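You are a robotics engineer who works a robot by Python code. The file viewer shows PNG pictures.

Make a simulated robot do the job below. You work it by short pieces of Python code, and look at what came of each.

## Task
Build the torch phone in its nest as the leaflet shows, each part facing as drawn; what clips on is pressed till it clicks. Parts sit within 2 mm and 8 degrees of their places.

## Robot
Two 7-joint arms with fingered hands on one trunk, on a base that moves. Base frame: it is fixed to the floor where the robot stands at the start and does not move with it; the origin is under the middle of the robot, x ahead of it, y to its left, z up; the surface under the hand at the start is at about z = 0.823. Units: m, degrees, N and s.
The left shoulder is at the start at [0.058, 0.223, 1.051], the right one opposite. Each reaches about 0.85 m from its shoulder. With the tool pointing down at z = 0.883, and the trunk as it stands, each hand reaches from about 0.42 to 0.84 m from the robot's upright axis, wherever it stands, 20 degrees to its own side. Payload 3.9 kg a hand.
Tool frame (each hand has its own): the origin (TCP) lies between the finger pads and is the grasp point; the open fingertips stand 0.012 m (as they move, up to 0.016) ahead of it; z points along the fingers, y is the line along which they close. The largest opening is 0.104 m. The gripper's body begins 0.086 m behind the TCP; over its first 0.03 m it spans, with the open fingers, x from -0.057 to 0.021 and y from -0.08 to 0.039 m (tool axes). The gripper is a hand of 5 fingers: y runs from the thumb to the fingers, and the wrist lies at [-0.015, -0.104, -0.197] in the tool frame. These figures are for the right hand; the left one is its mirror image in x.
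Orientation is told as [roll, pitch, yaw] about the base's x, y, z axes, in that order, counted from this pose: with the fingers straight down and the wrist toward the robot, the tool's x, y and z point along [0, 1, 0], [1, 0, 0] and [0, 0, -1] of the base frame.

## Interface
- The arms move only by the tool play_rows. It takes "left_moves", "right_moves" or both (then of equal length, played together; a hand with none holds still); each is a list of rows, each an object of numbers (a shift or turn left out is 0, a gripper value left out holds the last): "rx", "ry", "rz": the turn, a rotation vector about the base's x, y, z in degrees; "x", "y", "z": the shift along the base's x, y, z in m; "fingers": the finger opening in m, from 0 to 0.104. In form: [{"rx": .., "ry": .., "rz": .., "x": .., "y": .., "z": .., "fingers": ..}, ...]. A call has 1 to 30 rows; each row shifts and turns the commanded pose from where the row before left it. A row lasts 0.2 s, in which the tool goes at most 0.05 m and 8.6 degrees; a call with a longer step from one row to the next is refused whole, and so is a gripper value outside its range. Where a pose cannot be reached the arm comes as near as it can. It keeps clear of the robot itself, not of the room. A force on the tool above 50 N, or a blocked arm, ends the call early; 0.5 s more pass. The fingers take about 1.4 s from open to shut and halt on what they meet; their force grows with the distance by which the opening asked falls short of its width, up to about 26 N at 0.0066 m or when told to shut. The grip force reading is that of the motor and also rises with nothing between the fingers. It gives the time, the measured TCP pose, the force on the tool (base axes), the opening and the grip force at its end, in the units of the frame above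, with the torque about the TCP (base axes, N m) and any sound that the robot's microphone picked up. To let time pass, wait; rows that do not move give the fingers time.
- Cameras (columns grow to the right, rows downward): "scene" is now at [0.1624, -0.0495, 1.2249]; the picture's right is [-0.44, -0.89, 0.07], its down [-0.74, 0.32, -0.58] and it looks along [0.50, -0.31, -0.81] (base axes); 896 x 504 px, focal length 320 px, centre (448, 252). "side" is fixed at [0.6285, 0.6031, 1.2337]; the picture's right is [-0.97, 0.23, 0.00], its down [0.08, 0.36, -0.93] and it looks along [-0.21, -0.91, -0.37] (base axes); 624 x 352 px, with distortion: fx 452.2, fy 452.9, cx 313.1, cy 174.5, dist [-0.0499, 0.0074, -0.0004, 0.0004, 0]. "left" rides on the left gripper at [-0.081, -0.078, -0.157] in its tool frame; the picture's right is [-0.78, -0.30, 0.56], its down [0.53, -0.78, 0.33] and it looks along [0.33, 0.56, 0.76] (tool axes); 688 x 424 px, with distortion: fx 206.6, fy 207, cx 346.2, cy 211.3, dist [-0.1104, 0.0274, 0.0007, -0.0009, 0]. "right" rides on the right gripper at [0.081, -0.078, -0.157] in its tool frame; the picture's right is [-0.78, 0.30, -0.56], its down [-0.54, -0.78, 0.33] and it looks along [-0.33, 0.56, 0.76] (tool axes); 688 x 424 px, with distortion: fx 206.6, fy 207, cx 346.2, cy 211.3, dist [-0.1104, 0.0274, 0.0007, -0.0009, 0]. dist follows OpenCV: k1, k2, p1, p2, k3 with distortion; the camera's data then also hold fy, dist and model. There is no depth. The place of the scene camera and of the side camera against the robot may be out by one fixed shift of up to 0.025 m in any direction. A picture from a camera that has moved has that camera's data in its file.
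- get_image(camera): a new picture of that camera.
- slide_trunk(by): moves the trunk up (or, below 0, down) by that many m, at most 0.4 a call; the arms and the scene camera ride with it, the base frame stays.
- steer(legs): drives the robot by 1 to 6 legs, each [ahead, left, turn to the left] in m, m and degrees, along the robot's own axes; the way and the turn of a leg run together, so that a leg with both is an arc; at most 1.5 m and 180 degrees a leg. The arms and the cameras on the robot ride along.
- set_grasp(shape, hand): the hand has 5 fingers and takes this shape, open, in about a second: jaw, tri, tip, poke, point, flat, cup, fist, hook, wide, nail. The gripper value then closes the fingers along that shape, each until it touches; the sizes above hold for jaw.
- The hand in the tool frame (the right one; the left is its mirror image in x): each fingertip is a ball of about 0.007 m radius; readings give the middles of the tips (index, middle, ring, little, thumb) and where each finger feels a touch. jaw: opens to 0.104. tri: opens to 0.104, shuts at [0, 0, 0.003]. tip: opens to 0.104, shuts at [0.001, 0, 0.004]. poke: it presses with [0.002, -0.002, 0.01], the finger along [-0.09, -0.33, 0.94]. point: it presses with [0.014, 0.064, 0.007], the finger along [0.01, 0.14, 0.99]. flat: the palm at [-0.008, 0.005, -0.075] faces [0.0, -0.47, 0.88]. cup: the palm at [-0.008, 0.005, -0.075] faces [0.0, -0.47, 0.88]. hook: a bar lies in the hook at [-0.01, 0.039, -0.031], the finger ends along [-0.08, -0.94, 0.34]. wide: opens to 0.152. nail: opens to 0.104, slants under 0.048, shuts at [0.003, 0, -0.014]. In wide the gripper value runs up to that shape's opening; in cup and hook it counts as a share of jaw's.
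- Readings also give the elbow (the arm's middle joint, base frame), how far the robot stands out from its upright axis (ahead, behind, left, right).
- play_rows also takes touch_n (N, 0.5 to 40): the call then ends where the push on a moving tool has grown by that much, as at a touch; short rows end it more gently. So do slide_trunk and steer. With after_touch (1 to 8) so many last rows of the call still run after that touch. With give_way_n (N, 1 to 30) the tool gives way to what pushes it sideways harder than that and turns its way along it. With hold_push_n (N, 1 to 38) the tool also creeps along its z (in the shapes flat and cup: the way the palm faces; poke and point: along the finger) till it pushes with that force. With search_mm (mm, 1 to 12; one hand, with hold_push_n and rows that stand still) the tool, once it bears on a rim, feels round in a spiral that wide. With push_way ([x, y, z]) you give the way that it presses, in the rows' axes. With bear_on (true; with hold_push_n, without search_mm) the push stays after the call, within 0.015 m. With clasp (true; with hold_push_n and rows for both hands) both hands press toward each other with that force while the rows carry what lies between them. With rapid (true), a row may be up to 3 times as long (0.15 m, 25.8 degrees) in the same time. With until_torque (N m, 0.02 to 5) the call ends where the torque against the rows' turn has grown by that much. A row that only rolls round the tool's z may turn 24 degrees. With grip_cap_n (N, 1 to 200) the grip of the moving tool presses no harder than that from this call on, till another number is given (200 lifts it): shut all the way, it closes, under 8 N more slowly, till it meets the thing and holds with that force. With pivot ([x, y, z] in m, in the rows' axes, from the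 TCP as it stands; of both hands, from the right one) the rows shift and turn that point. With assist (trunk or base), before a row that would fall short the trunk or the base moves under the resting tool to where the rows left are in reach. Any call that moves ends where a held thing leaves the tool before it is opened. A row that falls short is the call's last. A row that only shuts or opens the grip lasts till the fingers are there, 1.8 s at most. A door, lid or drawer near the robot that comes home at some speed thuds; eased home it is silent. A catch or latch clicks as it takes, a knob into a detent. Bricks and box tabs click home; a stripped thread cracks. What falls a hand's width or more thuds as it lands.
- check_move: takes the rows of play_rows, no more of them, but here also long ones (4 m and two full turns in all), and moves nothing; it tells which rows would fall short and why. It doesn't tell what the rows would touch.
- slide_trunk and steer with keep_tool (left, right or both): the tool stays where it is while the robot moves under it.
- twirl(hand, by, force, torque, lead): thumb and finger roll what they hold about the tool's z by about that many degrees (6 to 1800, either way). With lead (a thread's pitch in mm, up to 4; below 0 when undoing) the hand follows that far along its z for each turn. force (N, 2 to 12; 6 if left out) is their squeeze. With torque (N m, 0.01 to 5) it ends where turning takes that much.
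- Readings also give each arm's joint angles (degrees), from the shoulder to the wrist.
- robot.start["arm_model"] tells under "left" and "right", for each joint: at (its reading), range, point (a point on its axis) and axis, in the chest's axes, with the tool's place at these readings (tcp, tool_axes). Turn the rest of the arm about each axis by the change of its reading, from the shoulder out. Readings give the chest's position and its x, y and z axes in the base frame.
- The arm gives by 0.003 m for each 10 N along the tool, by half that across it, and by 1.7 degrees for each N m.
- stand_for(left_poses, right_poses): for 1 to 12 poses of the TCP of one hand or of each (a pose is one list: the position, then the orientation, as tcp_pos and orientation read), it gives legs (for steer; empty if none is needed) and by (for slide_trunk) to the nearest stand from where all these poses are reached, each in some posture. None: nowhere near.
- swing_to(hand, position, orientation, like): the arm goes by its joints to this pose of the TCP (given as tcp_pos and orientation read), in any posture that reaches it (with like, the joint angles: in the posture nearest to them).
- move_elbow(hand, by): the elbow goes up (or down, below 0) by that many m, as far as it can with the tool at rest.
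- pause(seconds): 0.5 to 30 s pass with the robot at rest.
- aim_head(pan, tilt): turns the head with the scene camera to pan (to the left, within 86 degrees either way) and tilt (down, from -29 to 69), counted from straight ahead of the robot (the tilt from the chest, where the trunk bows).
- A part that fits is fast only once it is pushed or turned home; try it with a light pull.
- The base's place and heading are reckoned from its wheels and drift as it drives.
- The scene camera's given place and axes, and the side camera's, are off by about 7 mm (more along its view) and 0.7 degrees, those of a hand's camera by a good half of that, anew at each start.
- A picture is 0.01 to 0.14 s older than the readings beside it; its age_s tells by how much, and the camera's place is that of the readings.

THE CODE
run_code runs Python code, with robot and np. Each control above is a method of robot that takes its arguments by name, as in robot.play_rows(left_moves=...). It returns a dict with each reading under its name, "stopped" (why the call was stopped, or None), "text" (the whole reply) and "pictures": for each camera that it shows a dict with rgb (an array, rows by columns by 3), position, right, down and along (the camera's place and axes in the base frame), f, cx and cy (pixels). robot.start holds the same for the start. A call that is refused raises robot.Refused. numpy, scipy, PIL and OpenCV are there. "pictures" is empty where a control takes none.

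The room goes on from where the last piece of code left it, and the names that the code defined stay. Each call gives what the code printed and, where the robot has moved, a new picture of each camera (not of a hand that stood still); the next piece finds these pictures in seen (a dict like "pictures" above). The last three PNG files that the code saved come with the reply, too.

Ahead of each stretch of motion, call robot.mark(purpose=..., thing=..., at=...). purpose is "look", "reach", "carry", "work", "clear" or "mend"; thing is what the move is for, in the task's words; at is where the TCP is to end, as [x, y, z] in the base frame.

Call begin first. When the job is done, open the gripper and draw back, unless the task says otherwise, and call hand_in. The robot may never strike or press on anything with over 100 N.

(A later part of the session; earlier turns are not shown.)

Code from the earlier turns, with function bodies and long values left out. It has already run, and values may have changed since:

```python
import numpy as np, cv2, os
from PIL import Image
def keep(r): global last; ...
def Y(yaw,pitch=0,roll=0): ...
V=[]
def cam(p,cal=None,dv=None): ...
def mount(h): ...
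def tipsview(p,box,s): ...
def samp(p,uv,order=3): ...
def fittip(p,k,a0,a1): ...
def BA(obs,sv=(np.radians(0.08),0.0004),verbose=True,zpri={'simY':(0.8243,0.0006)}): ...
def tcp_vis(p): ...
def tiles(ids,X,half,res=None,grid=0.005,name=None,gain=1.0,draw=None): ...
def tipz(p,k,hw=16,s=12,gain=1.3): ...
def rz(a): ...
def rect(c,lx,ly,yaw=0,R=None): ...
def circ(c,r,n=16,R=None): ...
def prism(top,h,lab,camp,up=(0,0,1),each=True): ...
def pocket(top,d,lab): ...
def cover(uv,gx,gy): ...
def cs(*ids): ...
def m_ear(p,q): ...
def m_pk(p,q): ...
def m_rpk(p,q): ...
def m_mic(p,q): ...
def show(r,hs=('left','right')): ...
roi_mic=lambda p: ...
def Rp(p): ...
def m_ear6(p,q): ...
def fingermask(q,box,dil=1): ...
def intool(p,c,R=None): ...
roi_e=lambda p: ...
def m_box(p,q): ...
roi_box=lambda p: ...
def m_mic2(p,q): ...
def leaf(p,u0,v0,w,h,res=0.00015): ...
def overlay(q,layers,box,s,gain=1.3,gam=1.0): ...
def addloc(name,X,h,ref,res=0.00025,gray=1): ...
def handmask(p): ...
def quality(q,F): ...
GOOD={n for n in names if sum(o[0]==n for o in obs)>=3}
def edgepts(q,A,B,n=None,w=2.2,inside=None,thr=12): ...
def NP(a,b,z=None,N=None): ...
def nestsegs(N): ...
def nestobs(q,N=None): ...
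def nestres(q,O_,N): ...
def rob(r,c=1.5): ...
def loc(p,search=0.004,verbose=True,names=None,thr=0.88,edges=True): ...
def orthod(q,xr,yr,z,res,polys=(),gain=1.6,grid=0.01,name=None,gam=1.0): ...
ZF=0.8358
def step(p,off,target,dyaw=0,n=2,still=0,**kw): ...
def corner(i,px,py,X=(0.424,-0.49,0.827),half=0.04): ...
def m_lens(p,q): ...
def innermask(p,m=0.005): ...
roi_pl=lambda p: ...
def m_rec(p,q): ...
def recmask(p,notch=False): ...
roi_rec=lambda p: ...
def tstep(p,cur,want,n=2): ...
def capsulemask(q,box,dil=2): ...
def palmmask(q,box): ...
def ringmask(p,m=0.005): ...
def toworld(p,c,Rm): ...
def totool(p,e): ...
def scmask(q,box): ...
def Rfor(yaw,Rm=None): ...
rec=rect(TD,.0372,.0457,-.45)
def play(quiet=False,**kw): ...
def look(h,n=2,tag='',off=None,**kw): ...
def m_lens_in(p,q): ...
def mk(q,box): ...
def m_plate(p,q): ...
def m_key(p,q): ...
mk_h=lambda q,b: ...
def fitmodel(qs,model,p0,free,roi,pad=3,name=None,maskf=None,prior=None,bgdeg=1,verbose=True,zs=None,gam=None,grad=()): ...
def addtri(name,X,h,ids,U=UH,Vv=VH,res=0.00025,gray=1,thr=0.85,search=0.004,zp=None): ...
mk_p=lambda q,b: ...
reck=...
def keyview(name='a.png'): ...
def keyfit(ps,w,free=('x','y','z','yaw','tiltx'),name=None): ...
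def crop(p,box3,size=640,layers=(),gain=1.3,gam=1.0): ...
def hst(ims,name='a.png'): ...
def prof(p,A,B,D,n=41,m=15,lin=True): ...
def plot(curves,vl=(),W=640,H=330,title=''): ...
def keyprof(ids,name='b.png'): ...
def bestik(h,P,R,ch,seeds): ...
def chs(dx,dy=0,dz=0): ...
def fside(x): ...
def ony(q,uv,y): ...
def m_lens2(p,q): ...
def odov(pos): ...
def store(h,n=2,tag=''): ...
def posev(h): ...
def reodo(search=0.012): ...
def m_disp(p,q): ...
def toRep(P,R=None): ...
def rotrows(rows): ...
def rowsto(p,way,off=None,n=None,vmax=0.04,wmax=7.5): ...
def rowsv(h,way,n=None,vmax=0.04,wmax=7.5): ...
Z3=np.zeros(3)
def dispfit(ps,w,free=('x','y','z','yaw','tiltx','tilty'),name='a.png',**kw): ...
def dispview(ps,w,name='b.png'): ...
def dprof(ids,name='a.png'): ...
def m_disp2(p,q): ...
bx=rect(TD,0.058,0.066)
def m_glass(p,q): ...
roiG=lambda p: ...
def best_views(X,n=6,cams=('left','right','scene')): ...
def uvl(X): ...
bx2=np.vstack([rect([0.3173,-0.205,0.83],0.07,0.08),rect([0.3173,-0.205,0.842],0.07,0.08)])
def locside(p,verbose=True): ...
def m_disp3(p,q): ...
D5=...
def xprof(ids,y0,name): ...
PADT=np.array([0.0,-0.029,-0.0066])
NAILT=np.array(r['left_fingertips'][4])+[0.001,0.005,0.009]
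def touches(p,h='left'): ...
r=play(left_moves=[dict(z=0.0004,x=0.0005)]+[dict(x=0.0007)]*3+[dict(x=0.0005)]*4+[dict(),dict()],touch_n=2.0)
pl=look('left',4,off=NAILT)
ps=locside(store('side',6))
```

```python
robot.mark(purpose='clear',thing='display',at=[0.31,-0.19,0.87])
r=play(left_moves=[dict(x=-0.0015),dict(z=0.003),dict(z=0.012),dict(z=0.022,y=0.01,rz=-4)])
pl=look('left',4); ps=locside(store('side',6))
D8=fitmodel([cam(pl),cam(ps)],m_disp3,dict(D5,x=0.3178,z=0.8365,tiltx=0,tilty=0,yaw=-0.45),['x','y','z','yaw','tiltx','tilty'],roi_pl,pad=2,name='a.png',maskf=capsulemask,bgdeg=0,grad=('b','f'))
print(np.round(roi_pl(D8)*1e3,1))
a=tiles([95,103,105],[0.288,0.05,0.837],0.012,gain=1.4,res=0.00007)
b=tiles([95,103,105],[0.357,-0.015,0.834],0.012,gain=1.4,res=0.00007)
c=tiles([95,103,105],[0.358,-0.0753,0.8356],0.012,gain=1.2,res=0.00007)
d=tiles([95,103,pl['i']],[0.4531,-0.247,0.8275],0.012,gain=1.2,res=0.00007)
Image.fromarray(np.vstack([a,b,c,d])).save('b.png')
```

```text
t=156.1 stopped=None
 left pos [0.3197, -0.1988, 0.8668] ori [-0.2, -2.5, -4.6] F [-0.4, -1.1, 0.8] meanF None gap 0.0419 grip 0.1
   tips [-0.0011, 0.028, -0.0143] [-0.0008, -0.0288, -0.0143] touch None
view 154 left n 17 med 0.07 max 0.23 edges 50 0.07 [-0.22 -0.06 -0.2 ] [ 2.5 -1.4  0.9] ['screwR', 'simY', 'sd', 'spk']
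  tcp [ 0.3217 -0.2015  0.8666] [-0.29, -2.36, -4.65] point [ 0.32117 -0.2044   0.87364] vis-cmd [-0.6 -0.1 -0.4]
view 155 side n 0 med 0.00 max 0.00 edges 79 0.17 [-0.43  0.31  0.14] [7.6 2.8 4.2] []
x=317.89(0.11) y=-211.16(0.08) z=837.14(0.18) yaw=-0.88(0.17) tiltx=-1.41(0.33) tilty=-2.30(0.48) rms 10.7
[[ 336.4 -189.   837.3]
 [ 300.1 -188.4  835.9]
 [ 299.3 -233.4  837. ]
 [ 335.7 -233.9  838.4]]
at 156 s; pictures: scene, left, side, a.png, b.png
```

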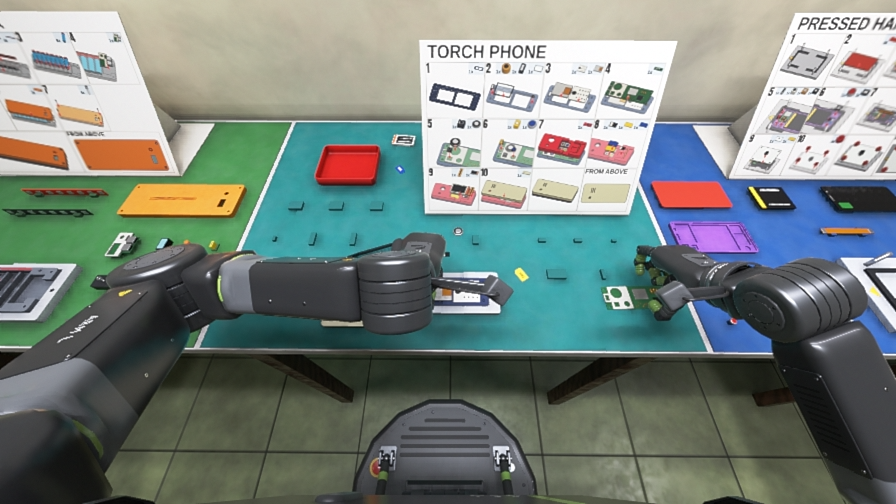

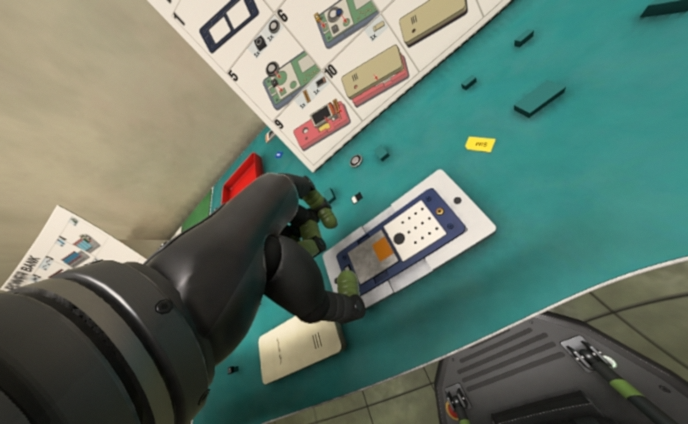

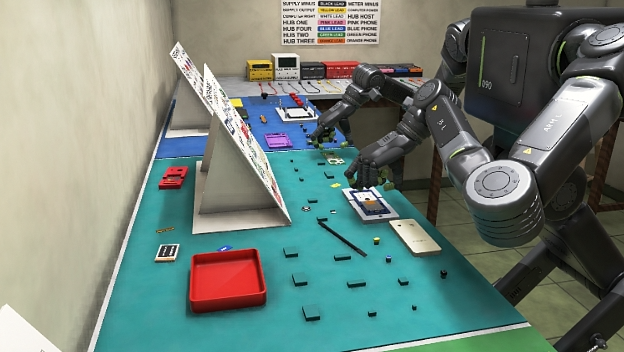

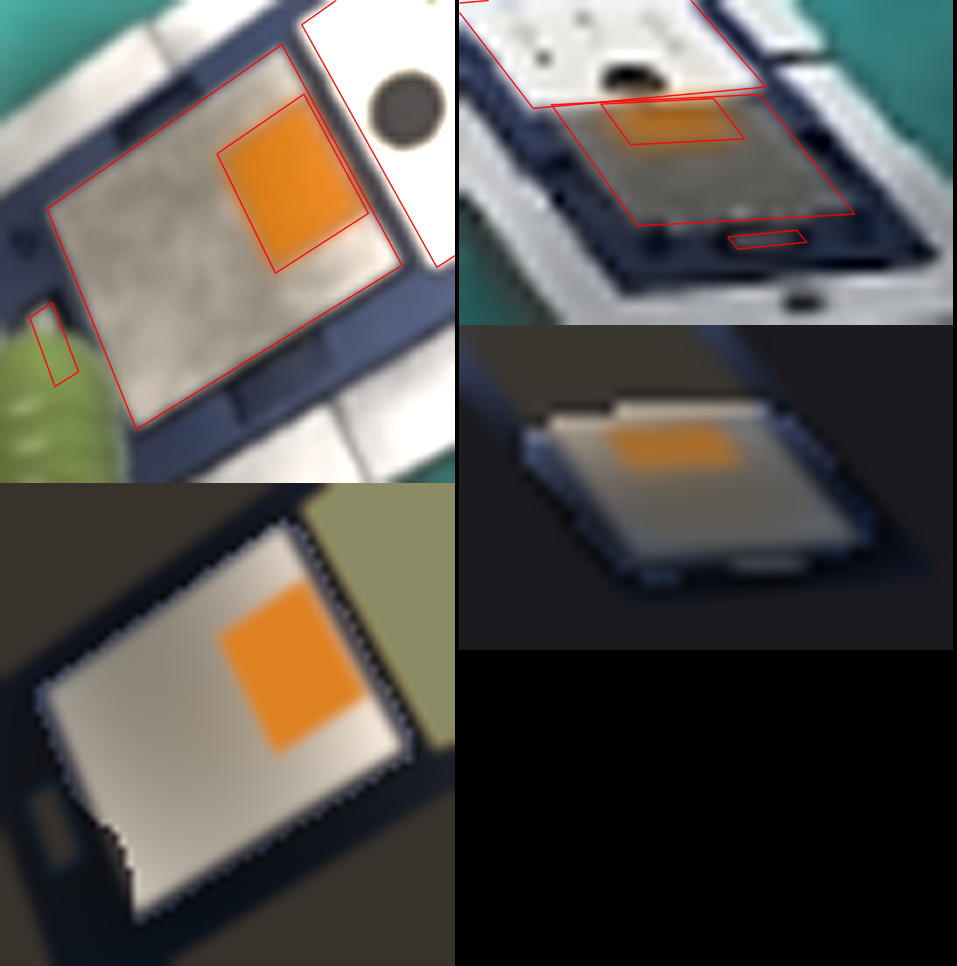

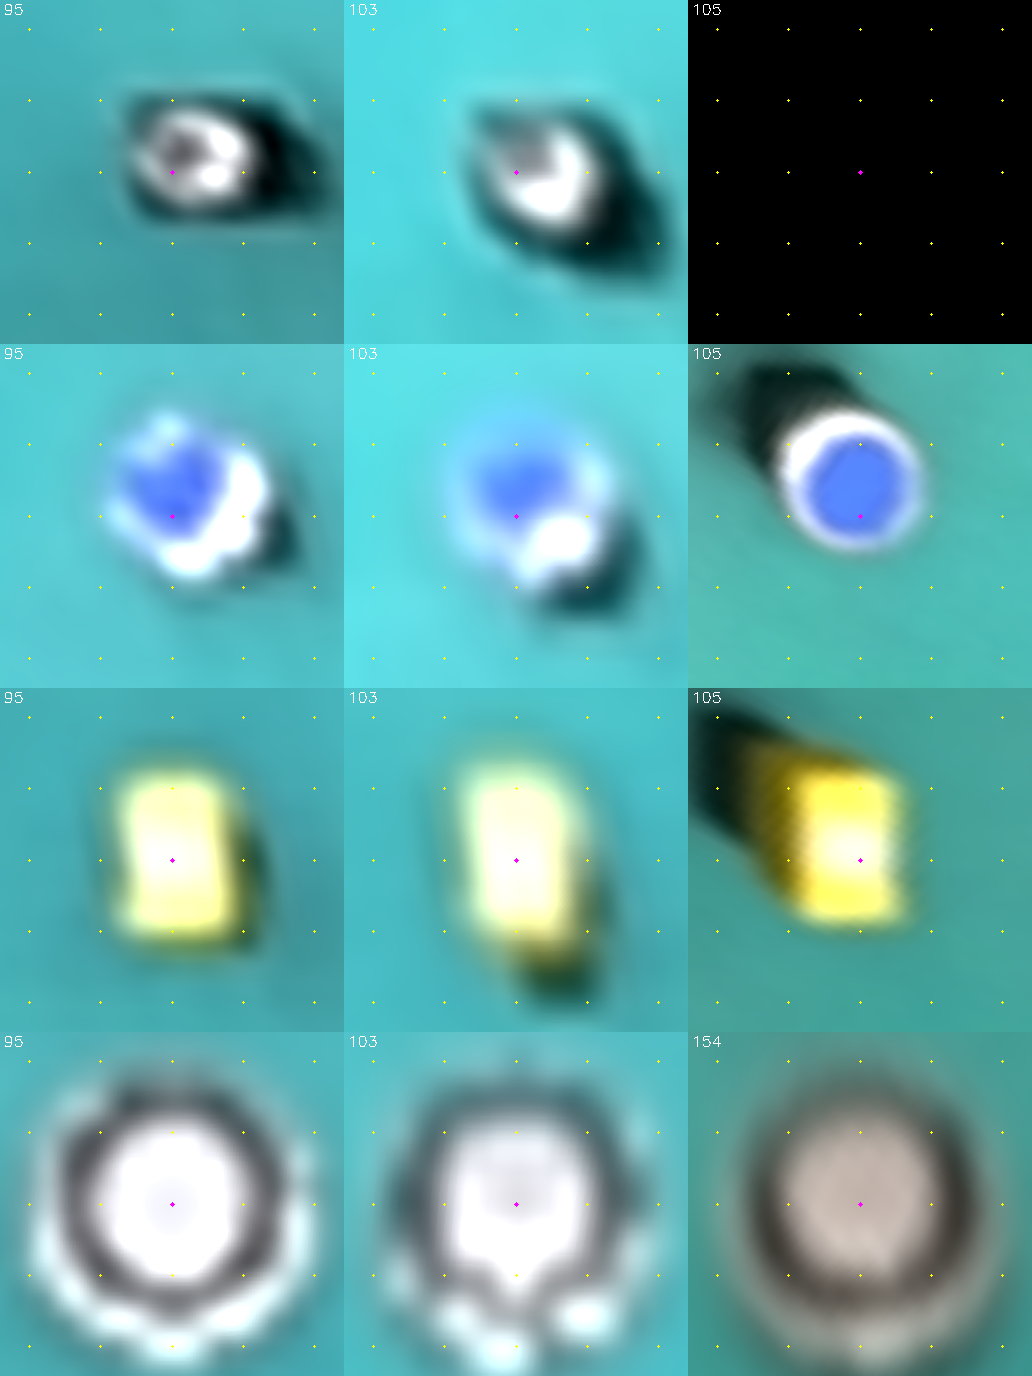

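```python
def m_board(p,q):
    c=np.array([p['x'],p['y'],p['z']]); R=Rp(p); up=R[:,2]; W=lambda x,y,z=0:c+R@[x,y,z]; cp=q['position']; hh=p['hh']
    L=prism(rect(c,p['lx'],p['ly'],R=R),p['h'],'g',cp,up,each=False)
    for sx in(-1,1):
        for sy in(-1,1):
            top=circ(W(sx*p['hx']/2+p['hox'],sy*p['hy']/2+p['hoy']),p['hr'],12,R=R); L+=[('gs',top,None),('t',top-up*p['h'],top)]
    L+=prism(rect(W(p['sx'],p['sy'],p['sh']),p['slx'],p['sly'],R=R),p['sh'],'s_',cp,up,each=False)
    L+=prism(rect(W(p['cx'],p['cy'],p['ch']),p['cl'],p['cl'],R=R),p['ch'],'c',cp,up,each=False)
    A=rect(W(0,(p['wy0']+p['wy1'])/2,hh),p['wlx'],p['wy1']-p['wy0'],R=R); B=rect(W(p['px4'],(p['wy1']+p['wy2'])/2,hh),p['wl2'],p['wy2']-p['wy1'],R=R)
    L+=[('ws',np.vstack([A,A-up*hh]),None),('ws',np.vstack([B,B-up*hh]),None),('w',A,None),('w',B,None)]
    for top in(circ(W(p['px1'],p['py1'],hh),p['r1'],24,R=R),rect(W(p['px2'],p['py2'],hh),p['l2'],p['l2'],R=R),circ(W(p['px3'],p['py3'],hh),p['r3'],16,R=R),rect(W(p['px4'],p['py4'],hh),p['l4x'],p['l4y'],R=R)):
        L+=[('ws',top,None),('gf',top-up*hh,top)]
    return L
B0={k:v*1e-3 for k,v in dict(x=311.1,y=-558.7,z=825.1,lx=44,ly=116.5,h=1.5,hh=2.2,hx=34.4,hy=106,hox=0,hoy=0,hr=1.75,sx=6,sy=-7,slx=19.5,sly=24,sh=1.5,cx=-8,cy=-33.5,cl=13.5,ch=1,wlx=42.8,wy0=12.7,wy1=48.9,wy2=58.4,wl2=16,px1=8.4,py1=35.2,r1=9.9,px2=-13,py2=40.2,l2=8.8,px3=-12.7,py3=22.3,r3=5,px4=0,py4=53.2,l4x=10.5,l4y=6.5).items()}
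B0.update(yaw=1.55,blur=1.0,tiltx=0,tilty=0)
print(best_views([0.311,-0.53,0.826],14))
```

```text
[(1.48, 15, 'right', [330, 398]), (1.41, 14, 'right', [325, 394]), (1.31, 38, 'right', [359, 388]), (1.3, 37, 'right', [358, 388]), (1.27, 36, 'right', [358, 386]), (1.23, 19, 'right', [312, 384]), (1.17, 26, 'right', [312, 365]), (0.98, 10, 'right', [303, 359]), (0.95, 29, 'right', [340, 310]), (0.92, 108, 'right', [316, 242]), (0.75, 50, 'right', [235, 171]), (0.73, 93, 'right', [212, 250]), (0.72, 8, 'right', [323, 312]), (0.71, 48, 'right', [252, 147])]
at 156 s; pictures: none, as the robot has not moved
```

```python
import time; t0=time.time()
pr=look('right',6)
free=['x','y','z','yaw','lx','ly','hh','sx','sy','slx','sly','cx','cy','cl','wlx','wy0','wy1','wy2','wl2','px1','py1','r1','px2','py2','l2','px3','py3','r3','px4','py4','l4x','l4y']
ids=[95,93,29,pr['i'],10]
B1=fitmodel(cs(*ids),m_board,B0,free,roi_pl,pad=2,name='a.png',maskf=mk_h,bgdeg=1,zs=3)
print(time.time()-t0)
```

```text
view 156 right n 8 med 0.15 max 0.61 edges 22 0.21 [ 0.05 -0.16 -0.51] [ 1.7 -2.3  0.9] ['screwR', 'simY', 'brd1', 'brd2']
  tcp [ 0.312  -0.5597  0.8445] [0.2, -0.05, 1.59] point [ 0.31196 -0.55668  0.85151] vis-cmd [ 0.4 -0.8 -0.1]
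x=310.70(0.02) y=-558.74(0.06) z=824.65(0.06) yaw=1.82(0.03) lx=43.36(0.09) ly=114.72(0.14) hh=2.14(0.07) sx=6.02(0.04) sy=-7.59(0.06) slx=18.71(0.05) sly=22.96(0.05) cx=-8.05(0.08) cy=-33.42(0.09) cl=14.23(0.17) wlx=41.99(0.03) wy0=13.33(0.06) wy1=48.32(0.07) wy2=57.85(0.07) wl2=16.11(0.06) px1=8.61(0.03) py1=35.10(0.07) r1=10.13(0.02) px2=-12.32(0.03) py2=40.20(0.07) l2=8.88(0.04) px3=-12.31(0.04) py3=22.21(0.07) r3=5.17(0.02) px4=0.13(0.03) py4=53.03(0.07) l4x=10.49(0.08) l4y=6.71(0.08) rms 10.4
200.9277000427246
at 156 s; pictures: a.png
```

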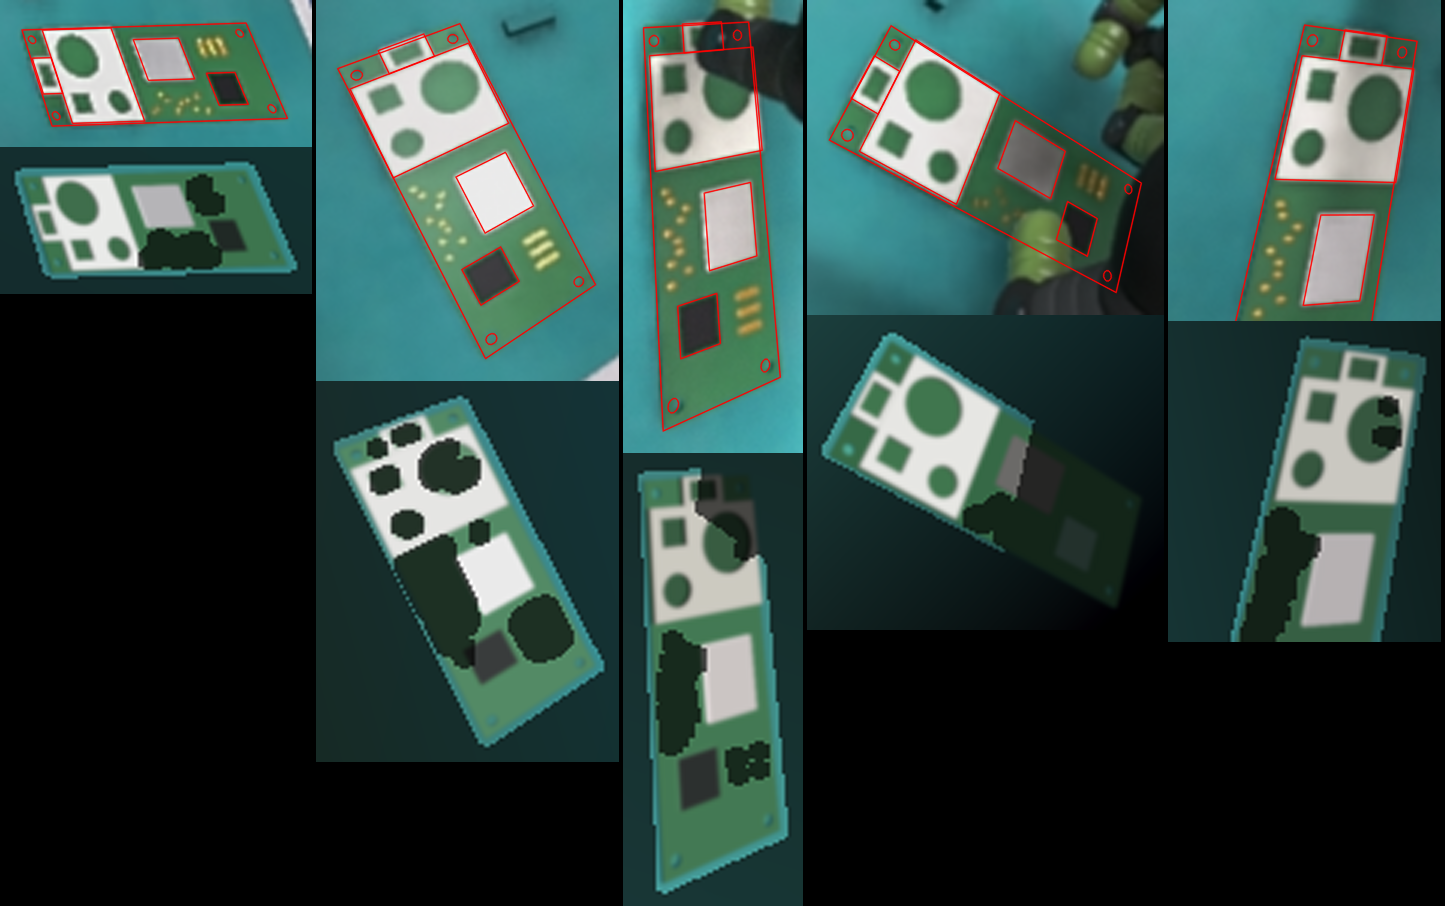

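```python
B1['h']=0.0011
def holefit(B,ids,sx,sy,name=None):
    c=np.array([B['x'],B['y'],B['z']]); R=Rp(B); X=c+R@[sx*0.0172,sy*0.053,0]
    def md(p,q):
        top=circ([p['x'],p['y'],p['z']],p['r'],14); return [('ws',top,None),('t',top-[0,0,0.0011],top)]
    p=fitmodel(cs(*ids),md,dict(x=X[0],y=X[1],z=X[2],r=0.00175,blur=1.0),['x','y','r'],lambda p:circ(X,0.0028,12),pad=1,name=name,bgdeg=0,zs=22)
    return R.T@(np.array([p['x'],p['y'],p['z']])-c)
H=[holefit(B1,[156,93,10,15,36],1,1,'a.png'),holefit(B1,[156,93,10,29,15],-1,1),holefit(B1,[93,29,95,104,8],1,-1,'b.png'),holefit(B1,[93,29,95,104,8],-1,-1)]
print(np.round(np.array(H)*1e3,2))
for X in([0.3350,-0.1825,0.837],[0.3003,-0.1822,0.837],[0.3342,-0.2878,0.837],[0.2995,-0.2875,0.837]): print(best_views(X,10))
```

```text
x=326.23(0.10) y=-505.06(0.09) r=1.77(0.10) rms 3.7
x=292.05(0.08) y=-505.82(0.08) r=1.86(0.08) rms 4.5
x=329.56(0.10) y=-610.85(0.11) r=1.96(0.13) rms 3.0
x=295.58(0.11) y=-612.00(0.12) r=1.92(0.14) rms 4.0
[[ 17.22  53.16   0.  ]
 [-16.96  53.48   0.  ]
 [ 17.19 -52.69   0.  ]
 [-16.81 -52.75   0.  ]]
[(1.44, 34, 'left', [379, 395]), (1.15, 114, 'left', [335, 291]), (1.14, 112, 'left', [338, 290]), (1.13, 110, 'left', [339, 289]), (1.12, 107, 'left', [344, 292]), (1.04, 130, 'left', [328, 299]), (1.04, 121, 'left', [346, 292]), (1.03, 129, 'left', [325, 300]), (1.03, 127, 'left', [349, 289]), (1.03, 124, 'left', [347, 290])]
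[(1.67, 33, 'left', [417, 393]), (1.65, 32, 'left', [416, 393]), (1.62, 31, 'left', [418, 389]), (1.58, 28, 'left', [419, 389]), (1.49, 34, 'left', [423, 384]), (1.2, 114, 'left', [367, 274]), (1.18, 112, 'left', [369, 273]), (1.17, 110, 'left', [370, 272]), (1.16, 107, 'left', [375, 275]), (1.08, 57, 'right', [323, 252])]
[(1.5, 43, 'right', [327, 397]), (1.49, 42, 'right', [324, 396]), (1.47, 41, 'right', [325, 394]), (1.44, 39, 'right', [323, 395]), (1.2, 152, 'left', [410, 192]), (1.2, 140, 'left', [409, 189]), (1.2, 139, 'left', [408, 188]), (1.19, 151, 'left', [408, 188]), (1.18, 147, 'left', [405, 185]), (1.18, 142, 'left', [412, 192])]
[(1.56, 43, 'right', [283, 385]), (1.54, 42, 'right', [280, 384]), (1.52, 41, 'right', [282, 382]), (1.49, 39, 'right', [280, 384]), (1.29, 152, 'left', [432, 227]), (1.29, 151, 'left', [429, 222]), (1.29, 140, 'left', [431, 224]), (1.29, 139, 'left', [430, 222]), (1.28, 147, 'left', [426, 218]), (1.27, 142, 'left', [434, 227])]
at 156 s; pictures: a.png, b.png
```

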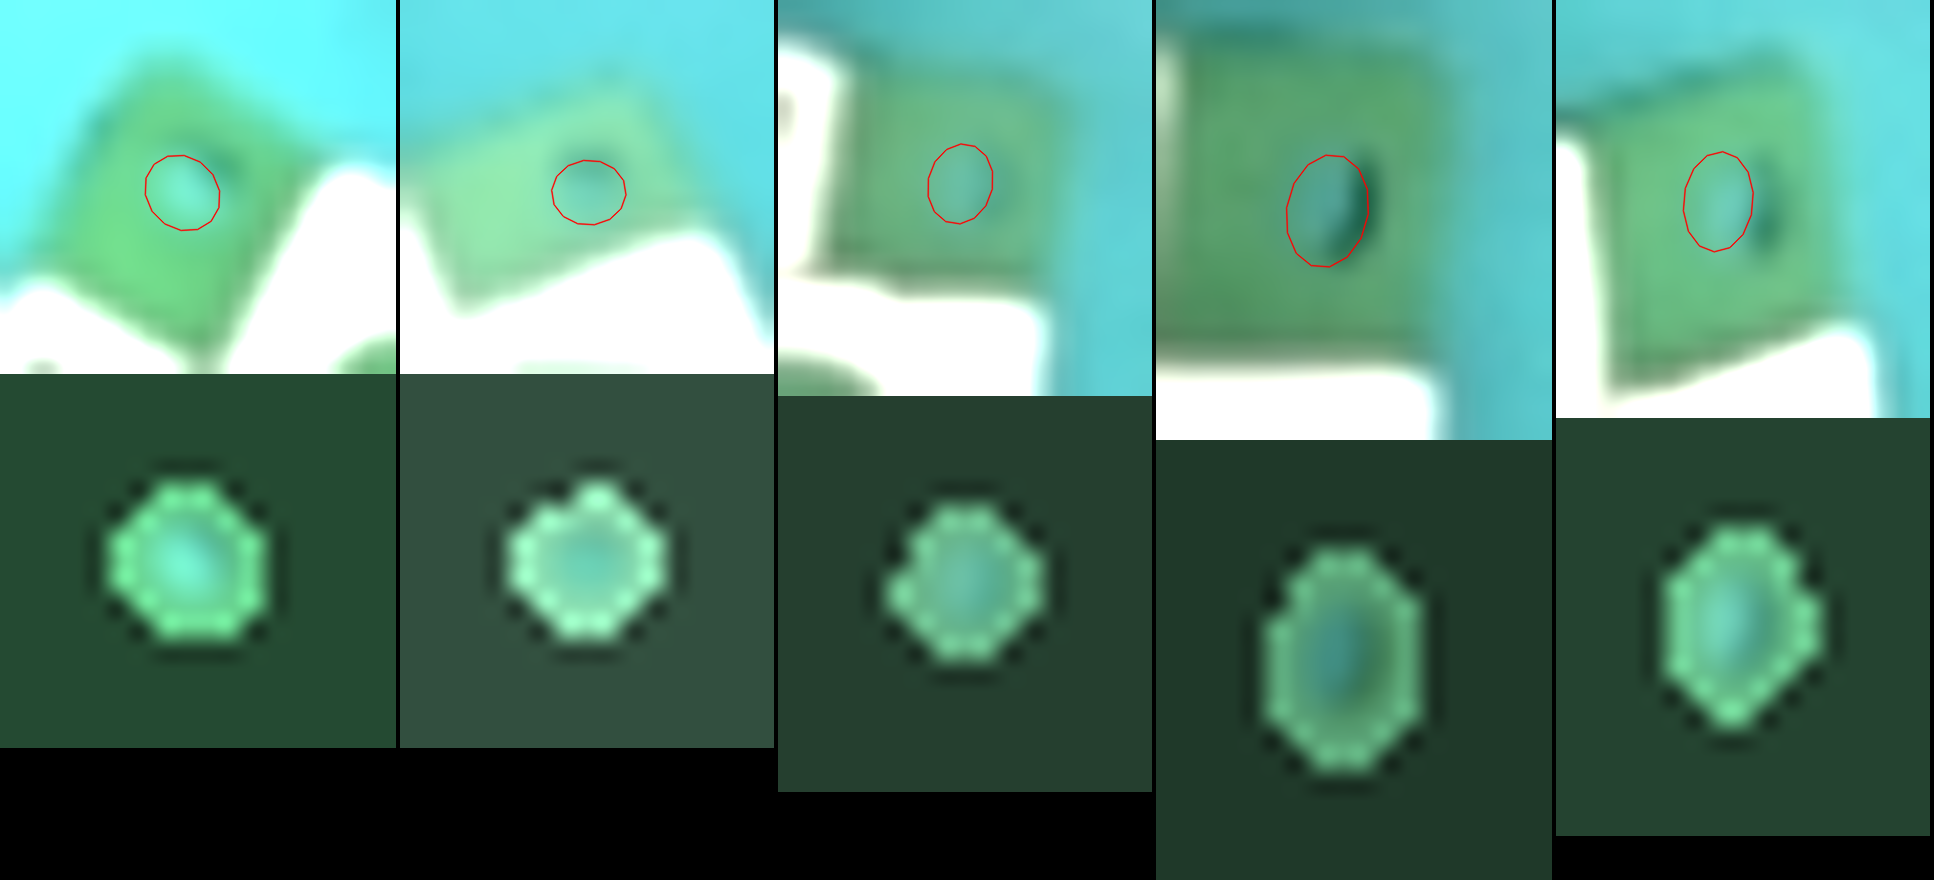

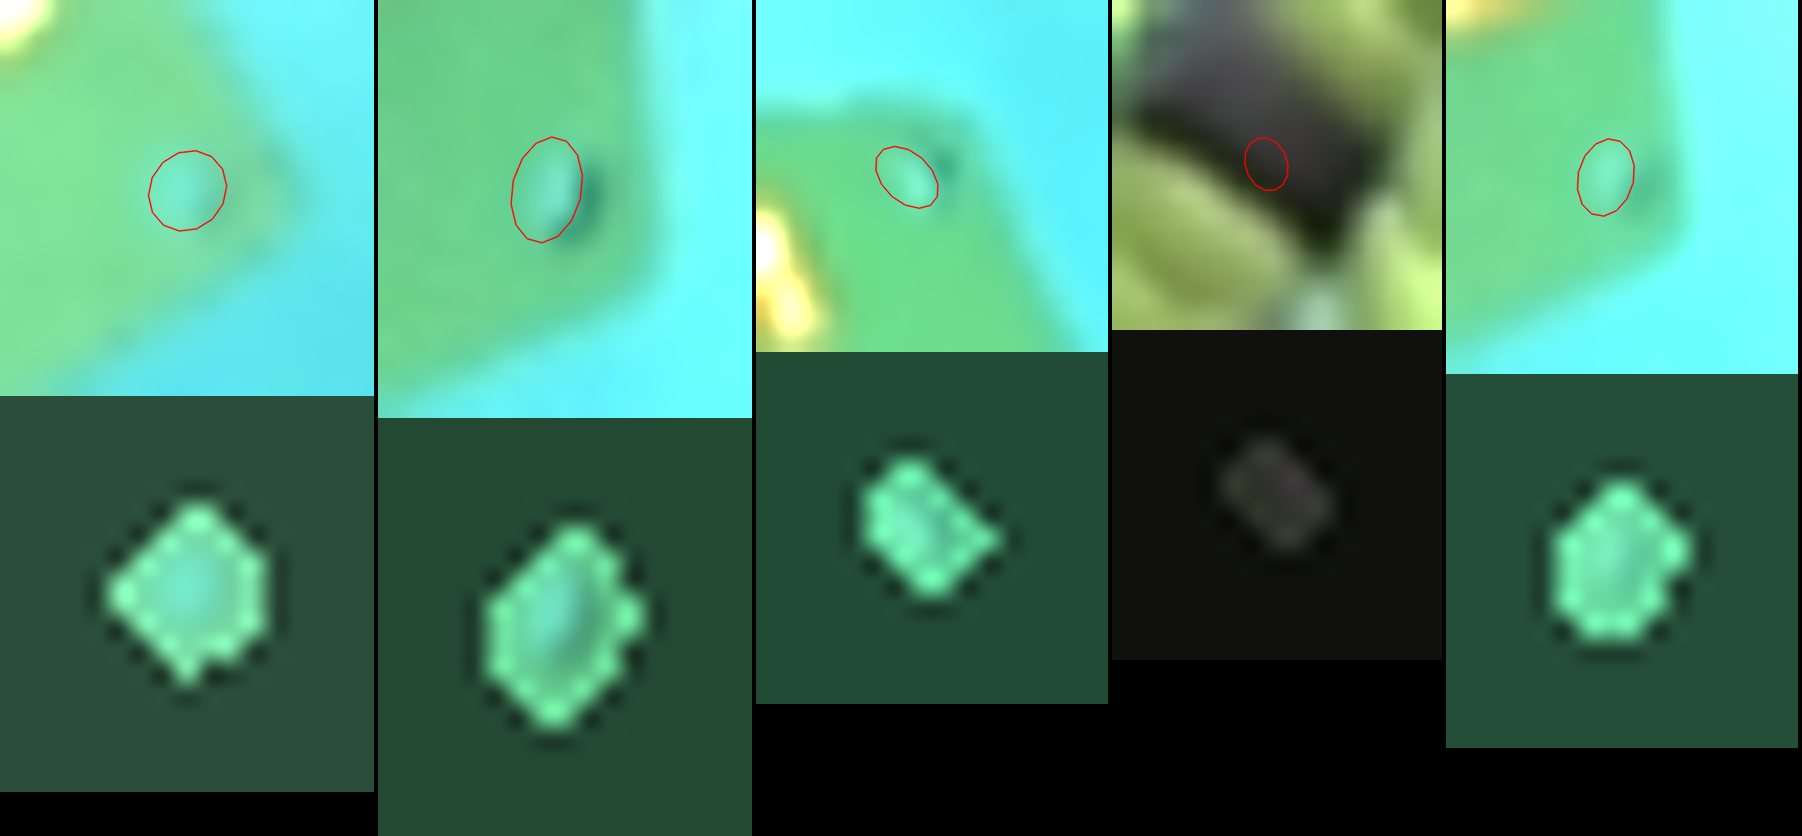

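```python
B1.update(hx=0.0341,hy=0.106,hox=0.00015,hoy=0.0003,hr=0.0019)
PINS=np.array([[0.3171,-0.2349,ZF]])+np.array([[sx*0.01705,sy*0.053,0] for sy in(1,-1) for sx in(1,-1)])@rz(-0.45).T; print(np.round(PINS,4))
a=tiles([33,114,67],PINS[1],0.006,gain=2.0,res=0.00004,grid=0.002)
b=tiles([34,67,68],PINS[0],0.006,gain=2.0,res=0.00004,grid=0.002)
c=tiles([43,152,86],PINS[3],0.006,gain=2.0,res=0.00004,grid=0.002)
d=tiles([43,152,86],PINS[2],0.006,gain=2.0,res=0.00004,grid=0.002)
for i in(33,114,67,34,68,43,152,86): print(i,np.round(cam(V[i])['position'],3))
Image.fromarray(np.vstack([a,b,c,d])).save('a.png')
```

```text
[[ 0.3346 -0.182   0.8358]
 [ 0.3005 -0.1818  0.8358]
 [ 0.3337 -0.288   0.8358]
 [ 0.2996 -0.2878  0.8358]]
33 [ 0.237 -0.216  0.983]
114 [ 0.223 -0.137  0.976]
67 [ 0.343 -0.111  1.041]
34 [ 0.237 -0.216  0.998]
68 [ 0.215 -0.236  1.045]
43 [ 0.231 -0.258  0.989]
152 [ 0.241 -0.293  0.981]
86 [ 0.243 -0.342  1.012]
at 156 s; pictures: a.png
```

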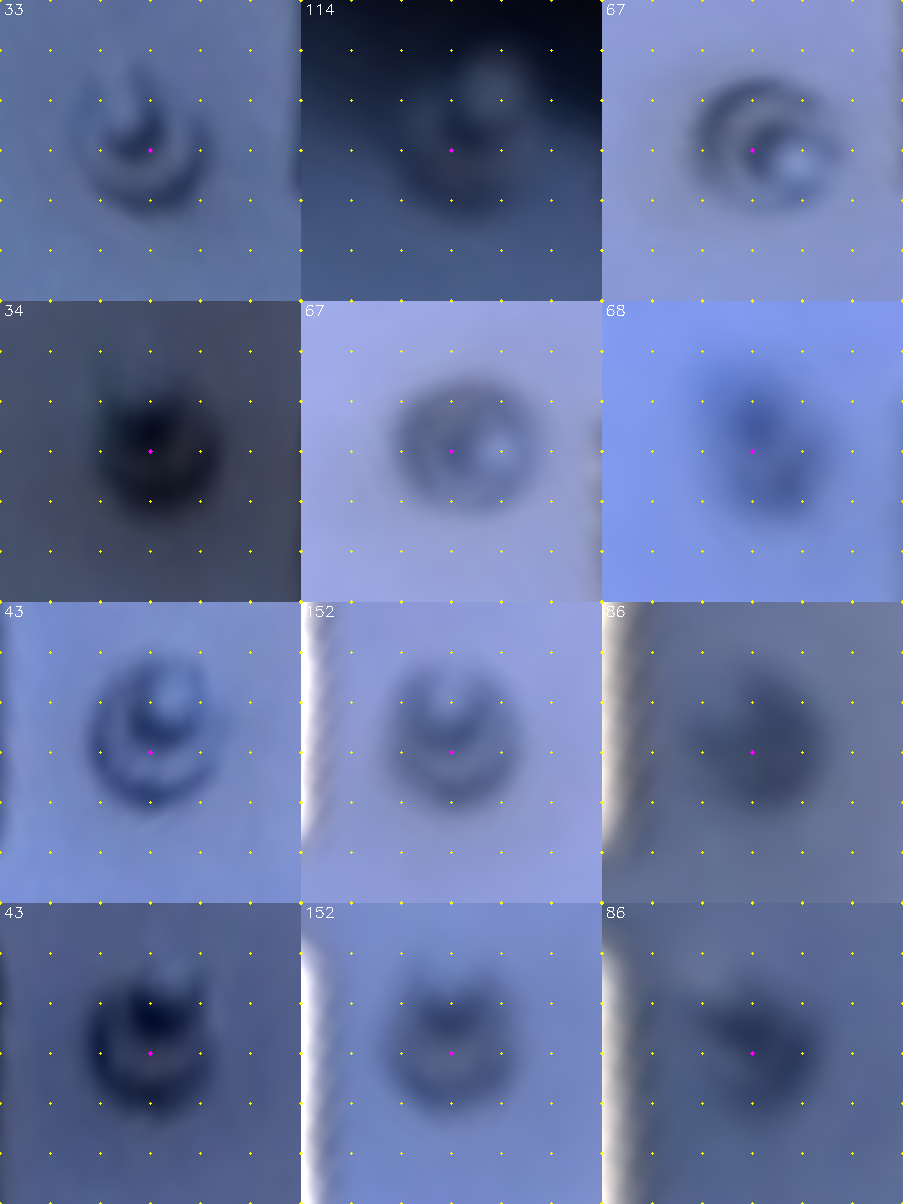

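```python
robot.mark(purpose='reach',thing='board',at=[0.3113,-0.5512,0.817])
rl=rowsto(pl,[([0.30,-0.02,0.868],Y(-65),0.018),([0.2915,0.0505,0.846],Y(-90),0.018)],Z3)
n=len(rl)
rr=rowsto(pr,[([0.3113,-0.5512,0.832],Y(1.8),0.047),([0.3113,-0.5512,0.8215],Y(1.8),0.047)],Z3,n=n)
c=robot.check_move(left_moves=rl,right_moves=rr); print(n,c['text'][:60])
r=play(left_moves=rl+[dict()],right_moves=rr+[dict()])
pr=look('right',3,off=Z3); pl=look('left',3,off=Z3); psn=look('scene',6); ps=locside(store('side',6))
def boardfit(ps_,w,free=('x','y','yaw'),name='a.png',**kw):
    B=dict(B1); B.update(w)
    def roi(p):
        c=np.array([p['x'],p['y'],p['z']]); R=Rp(p); return rect(c+R@[0,0.019,0.001],0.042,0.076,R=R)
    return fitmodel([cam(p) for p in ps_],m_board,B,list(free),roi,pad=0,name=name,maskf=lambda q,b:(handmask(q)[b[1]:b[3],b[0]:b[2]]>0) if q['cam'] in('left','right') else np.zeros((b[3]-b[1],b[2]-b[0]),bool),bgdeg=0,grad=('w',),**kw)
B2=boardfit([pr],{}); print(intool(pr,[B2['x'],B2['y'],B2['z']]))
D8=fitmodel([cam(V[154]),cam(psn),cam(ps)],m_disp3,dict(D5,x=0.3178,z=0.8365,tiltx=0,tilty=0,yaw=-0.45),['x','y','z','yaw','tiltx','tilty'],roi_pl,pad=2,maskf=capsulemask,bgdeg=0,grad=('b','f'))
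print(np.round(roi_pl(D8)*1e3,1))
bxf=rect(np.array([0.3172,-0.235,0.836]),0.07,0.135)
hst([crop(psn,bxf,gam=0.8,gain=1.0,size=700,layers=[('r',rec,None),('r',reck,None)]),crop(ps,bxf,gam=0.8,gain=1.0,size=600,layers=[('r',rec,None)])],'b.png')
```

```text
12 every row is in reach
left fingertips at the last pose, as n
t=159.7 stopped=None
 left pos [0.2867, 0.0534, 0.8463] ori [0.1, -0.1, -89.8] F [0.0, 0.6, -0.2] meanF None gap 0.0179 grip 0.1
   tips [-0.0031, 0.0155, -0.0138] [-0.0023, -0.0172, -0.0155] touch None
 right pos [0.3128, -0.5474, 0.8211] ori [0.1, 0.2, 2.0] F [-0.6, -0.5, 0.2] meanF None gap 0.0475 grip 0.1
   tips [0.0009, 0.0315, -0.014] [0.0009, -0.0307, -0.0136] touch None
view 157 right n 5 med 0.21 max 1.06 edges 16 0.11 [ 0.06 -0.24 -0.53] [ 1.1 -0.6  0.1] ['simY', 'brd1']
  tcp [ 0.3119 -0.5509  0.8214] [0.12, -0.11, 1.55] point [ 0.31189 -0.55093  0.82144] vis-cmd [ 1.1 -0.5 -0.2]
view 158 left n 17 med 0.07 max 0.26 edges 80 0.16 [-0.1  -0.07 -0.53] [ 4.9 -1.5 -0.4] ['screwL', 'covhole']
  tcp [0.2918 0.049  0.8463] [0.21, -0.05, -90.12] point [0.29183 0.04899 0.84635] vis-cmd [ 2.4 -1.3 -0.1]
view 159 scene n 36 med 0.07 max 0.61 edges 80 0.11 [-0.06 -0.   -0.59] [ 2.6  1.1 -0.3] ['screwL', 'screwR', 'covhole', 'simY', 'sd', 'brd1', 'brd2', 'spudL', 'spudR']
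view 160 side n 0 med 0.00 max 0.00 edges 80 0.14 [-0.33  0.31  0.13] [ 6.6 -0.   4.1] []
x=310.69(0.04) y=-558.66(0.02) yaw=1.86(0.05) rms 8.6
[-7.69 -1.41 -3.23]
x=317.93(0.08) y=-210.92(0.05) z=836.67(0.13) yaw=-0.69(0.15) tiltx=-1.50(0.33) tilty=-2.51(0.37) rms 12.1
[[ 336.4 -188.7  836.9]
 [ 300.  -188.2  835.3]
 [ 299.5 -233.2  836.5]
 [ 335.8 -233.6  838.1]]
at 160 s; pictures: scene, right, left, side, a.png, b.png
```

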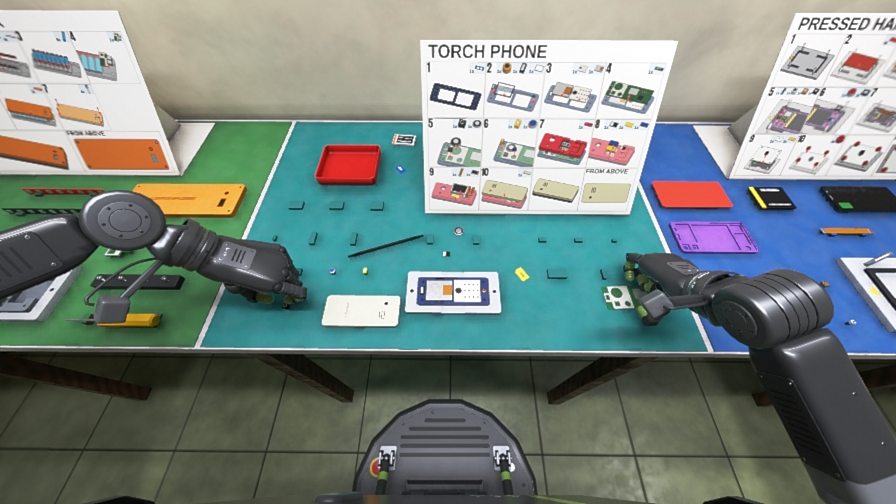

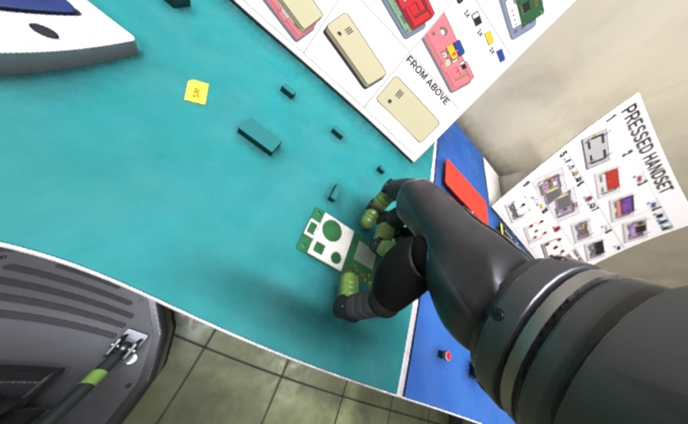

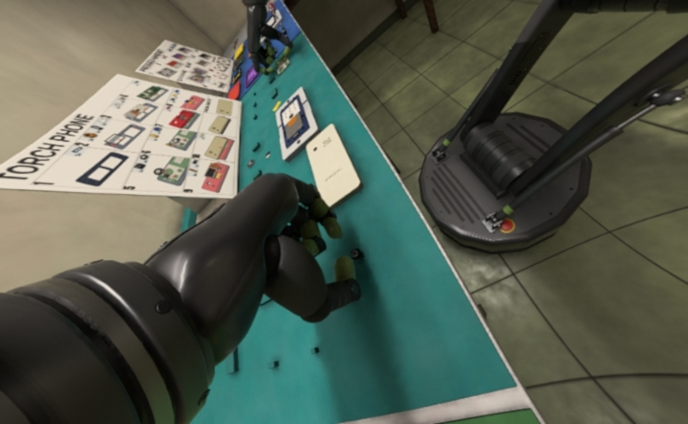

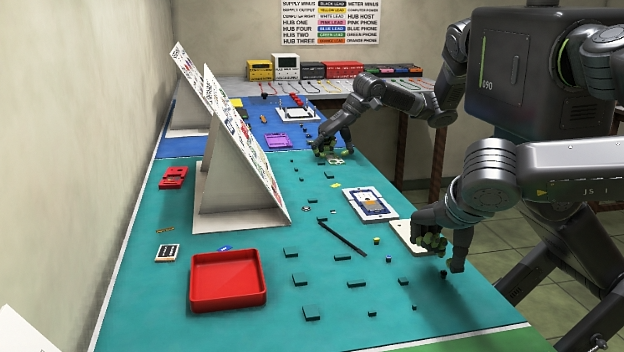

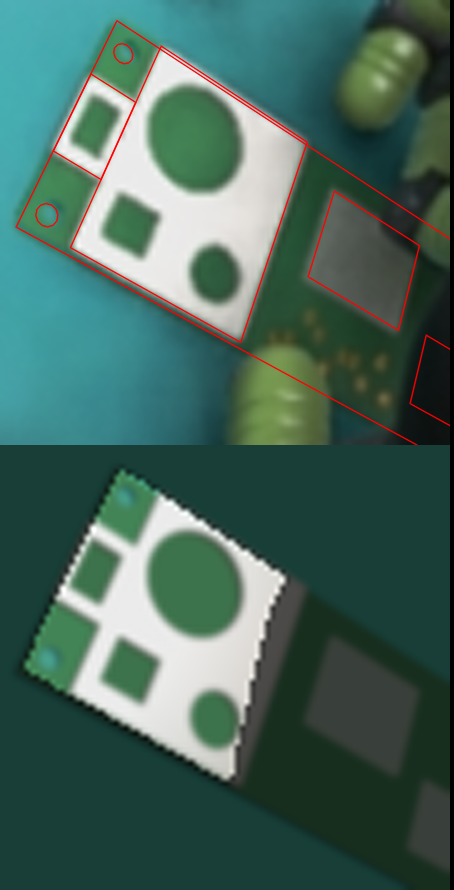

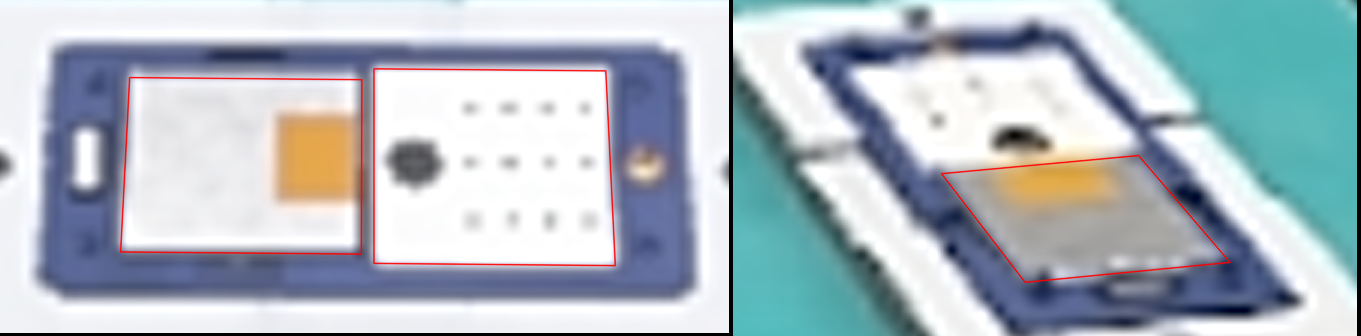

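```python
for n_ in('brd1','brd2','brd3','brd4'): GOOD.discard(n_) if isinstance(GOOD,set) else (GOOD.remove(n_) if n_ in GOOD else None)
r=play(right_moves=[dict(x=-0.0004,z=-0.002),dict(z=-0.0015),dict(),dict(),dict()],hold_push_n=3,push_way=[0,0,-1])
r=play(right_moves=[dict(fingers=0),dict(),dict()],hold_push_n=3,push_way=[0,0,-1],grip_cap_n=5)
pr=look('right',3,off=Z3)
B2=boardfit([pr],{},free=('x','y','z','yaw','tiltx','tilty')); print(intool(pr,[B2['x'],B2['y'],B2['z']]))
```

```text
t=160.9 stopped=None
 right pos [0.3113, -0.5487, 0.8172] ori [0.1, 0.1, 2.0] F [-0.2, 1.0, 3.3] meanF [-0.62, 0.15, 3.82] gap 0.0467 grip 0.0
   tips [0.0009, 0.0315, -0.014] [0.0009, -0.0307, -0.0136] touch [[0.0034, 0.0284, -0.0064], None, None, None, [-0.0026, -0.0262, -0.0063]]
t=162.0 stopped=None
 right pos [0.3115, -0.549, 0.8167] ori [0.0, 0.1, 2.0] F [0.3, -0.3, 3.7] meanF [1.27, 0.19, 2.55] gap 0.0401 grip 4.7
   tips [0.001, 0.0268, -0.0145] [0.0024, -0.0265, -0.0148] touch [[0.0001, 0.0218, -0.0069], None, None, None, [-0.002, -0.0225, -0.0072]]
view 161 right n 4 med 0.11 max 0.22 edges 14 0.05 [-0.15  0.01 -0.52] [ 0.9 -2.7  0.6] ['simY']
  tcp [ 0.3111 -0.552   0.8178] [-0.02, 0.02, 1.65] point [ 0.31111 -0.55199  0.81779] vis-cmd [0. 0. 0.]
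x=311.77(0.12) y=-559.22(0.06) z=825.55(0.19) yaw=2.46(0.08) tiltx=0.13(0.15) tilty=0.43(0.17) rms 8.9
[-7.25  0.45 -7.75]
at 162 s; pictures: scene, right, side, a.png
```

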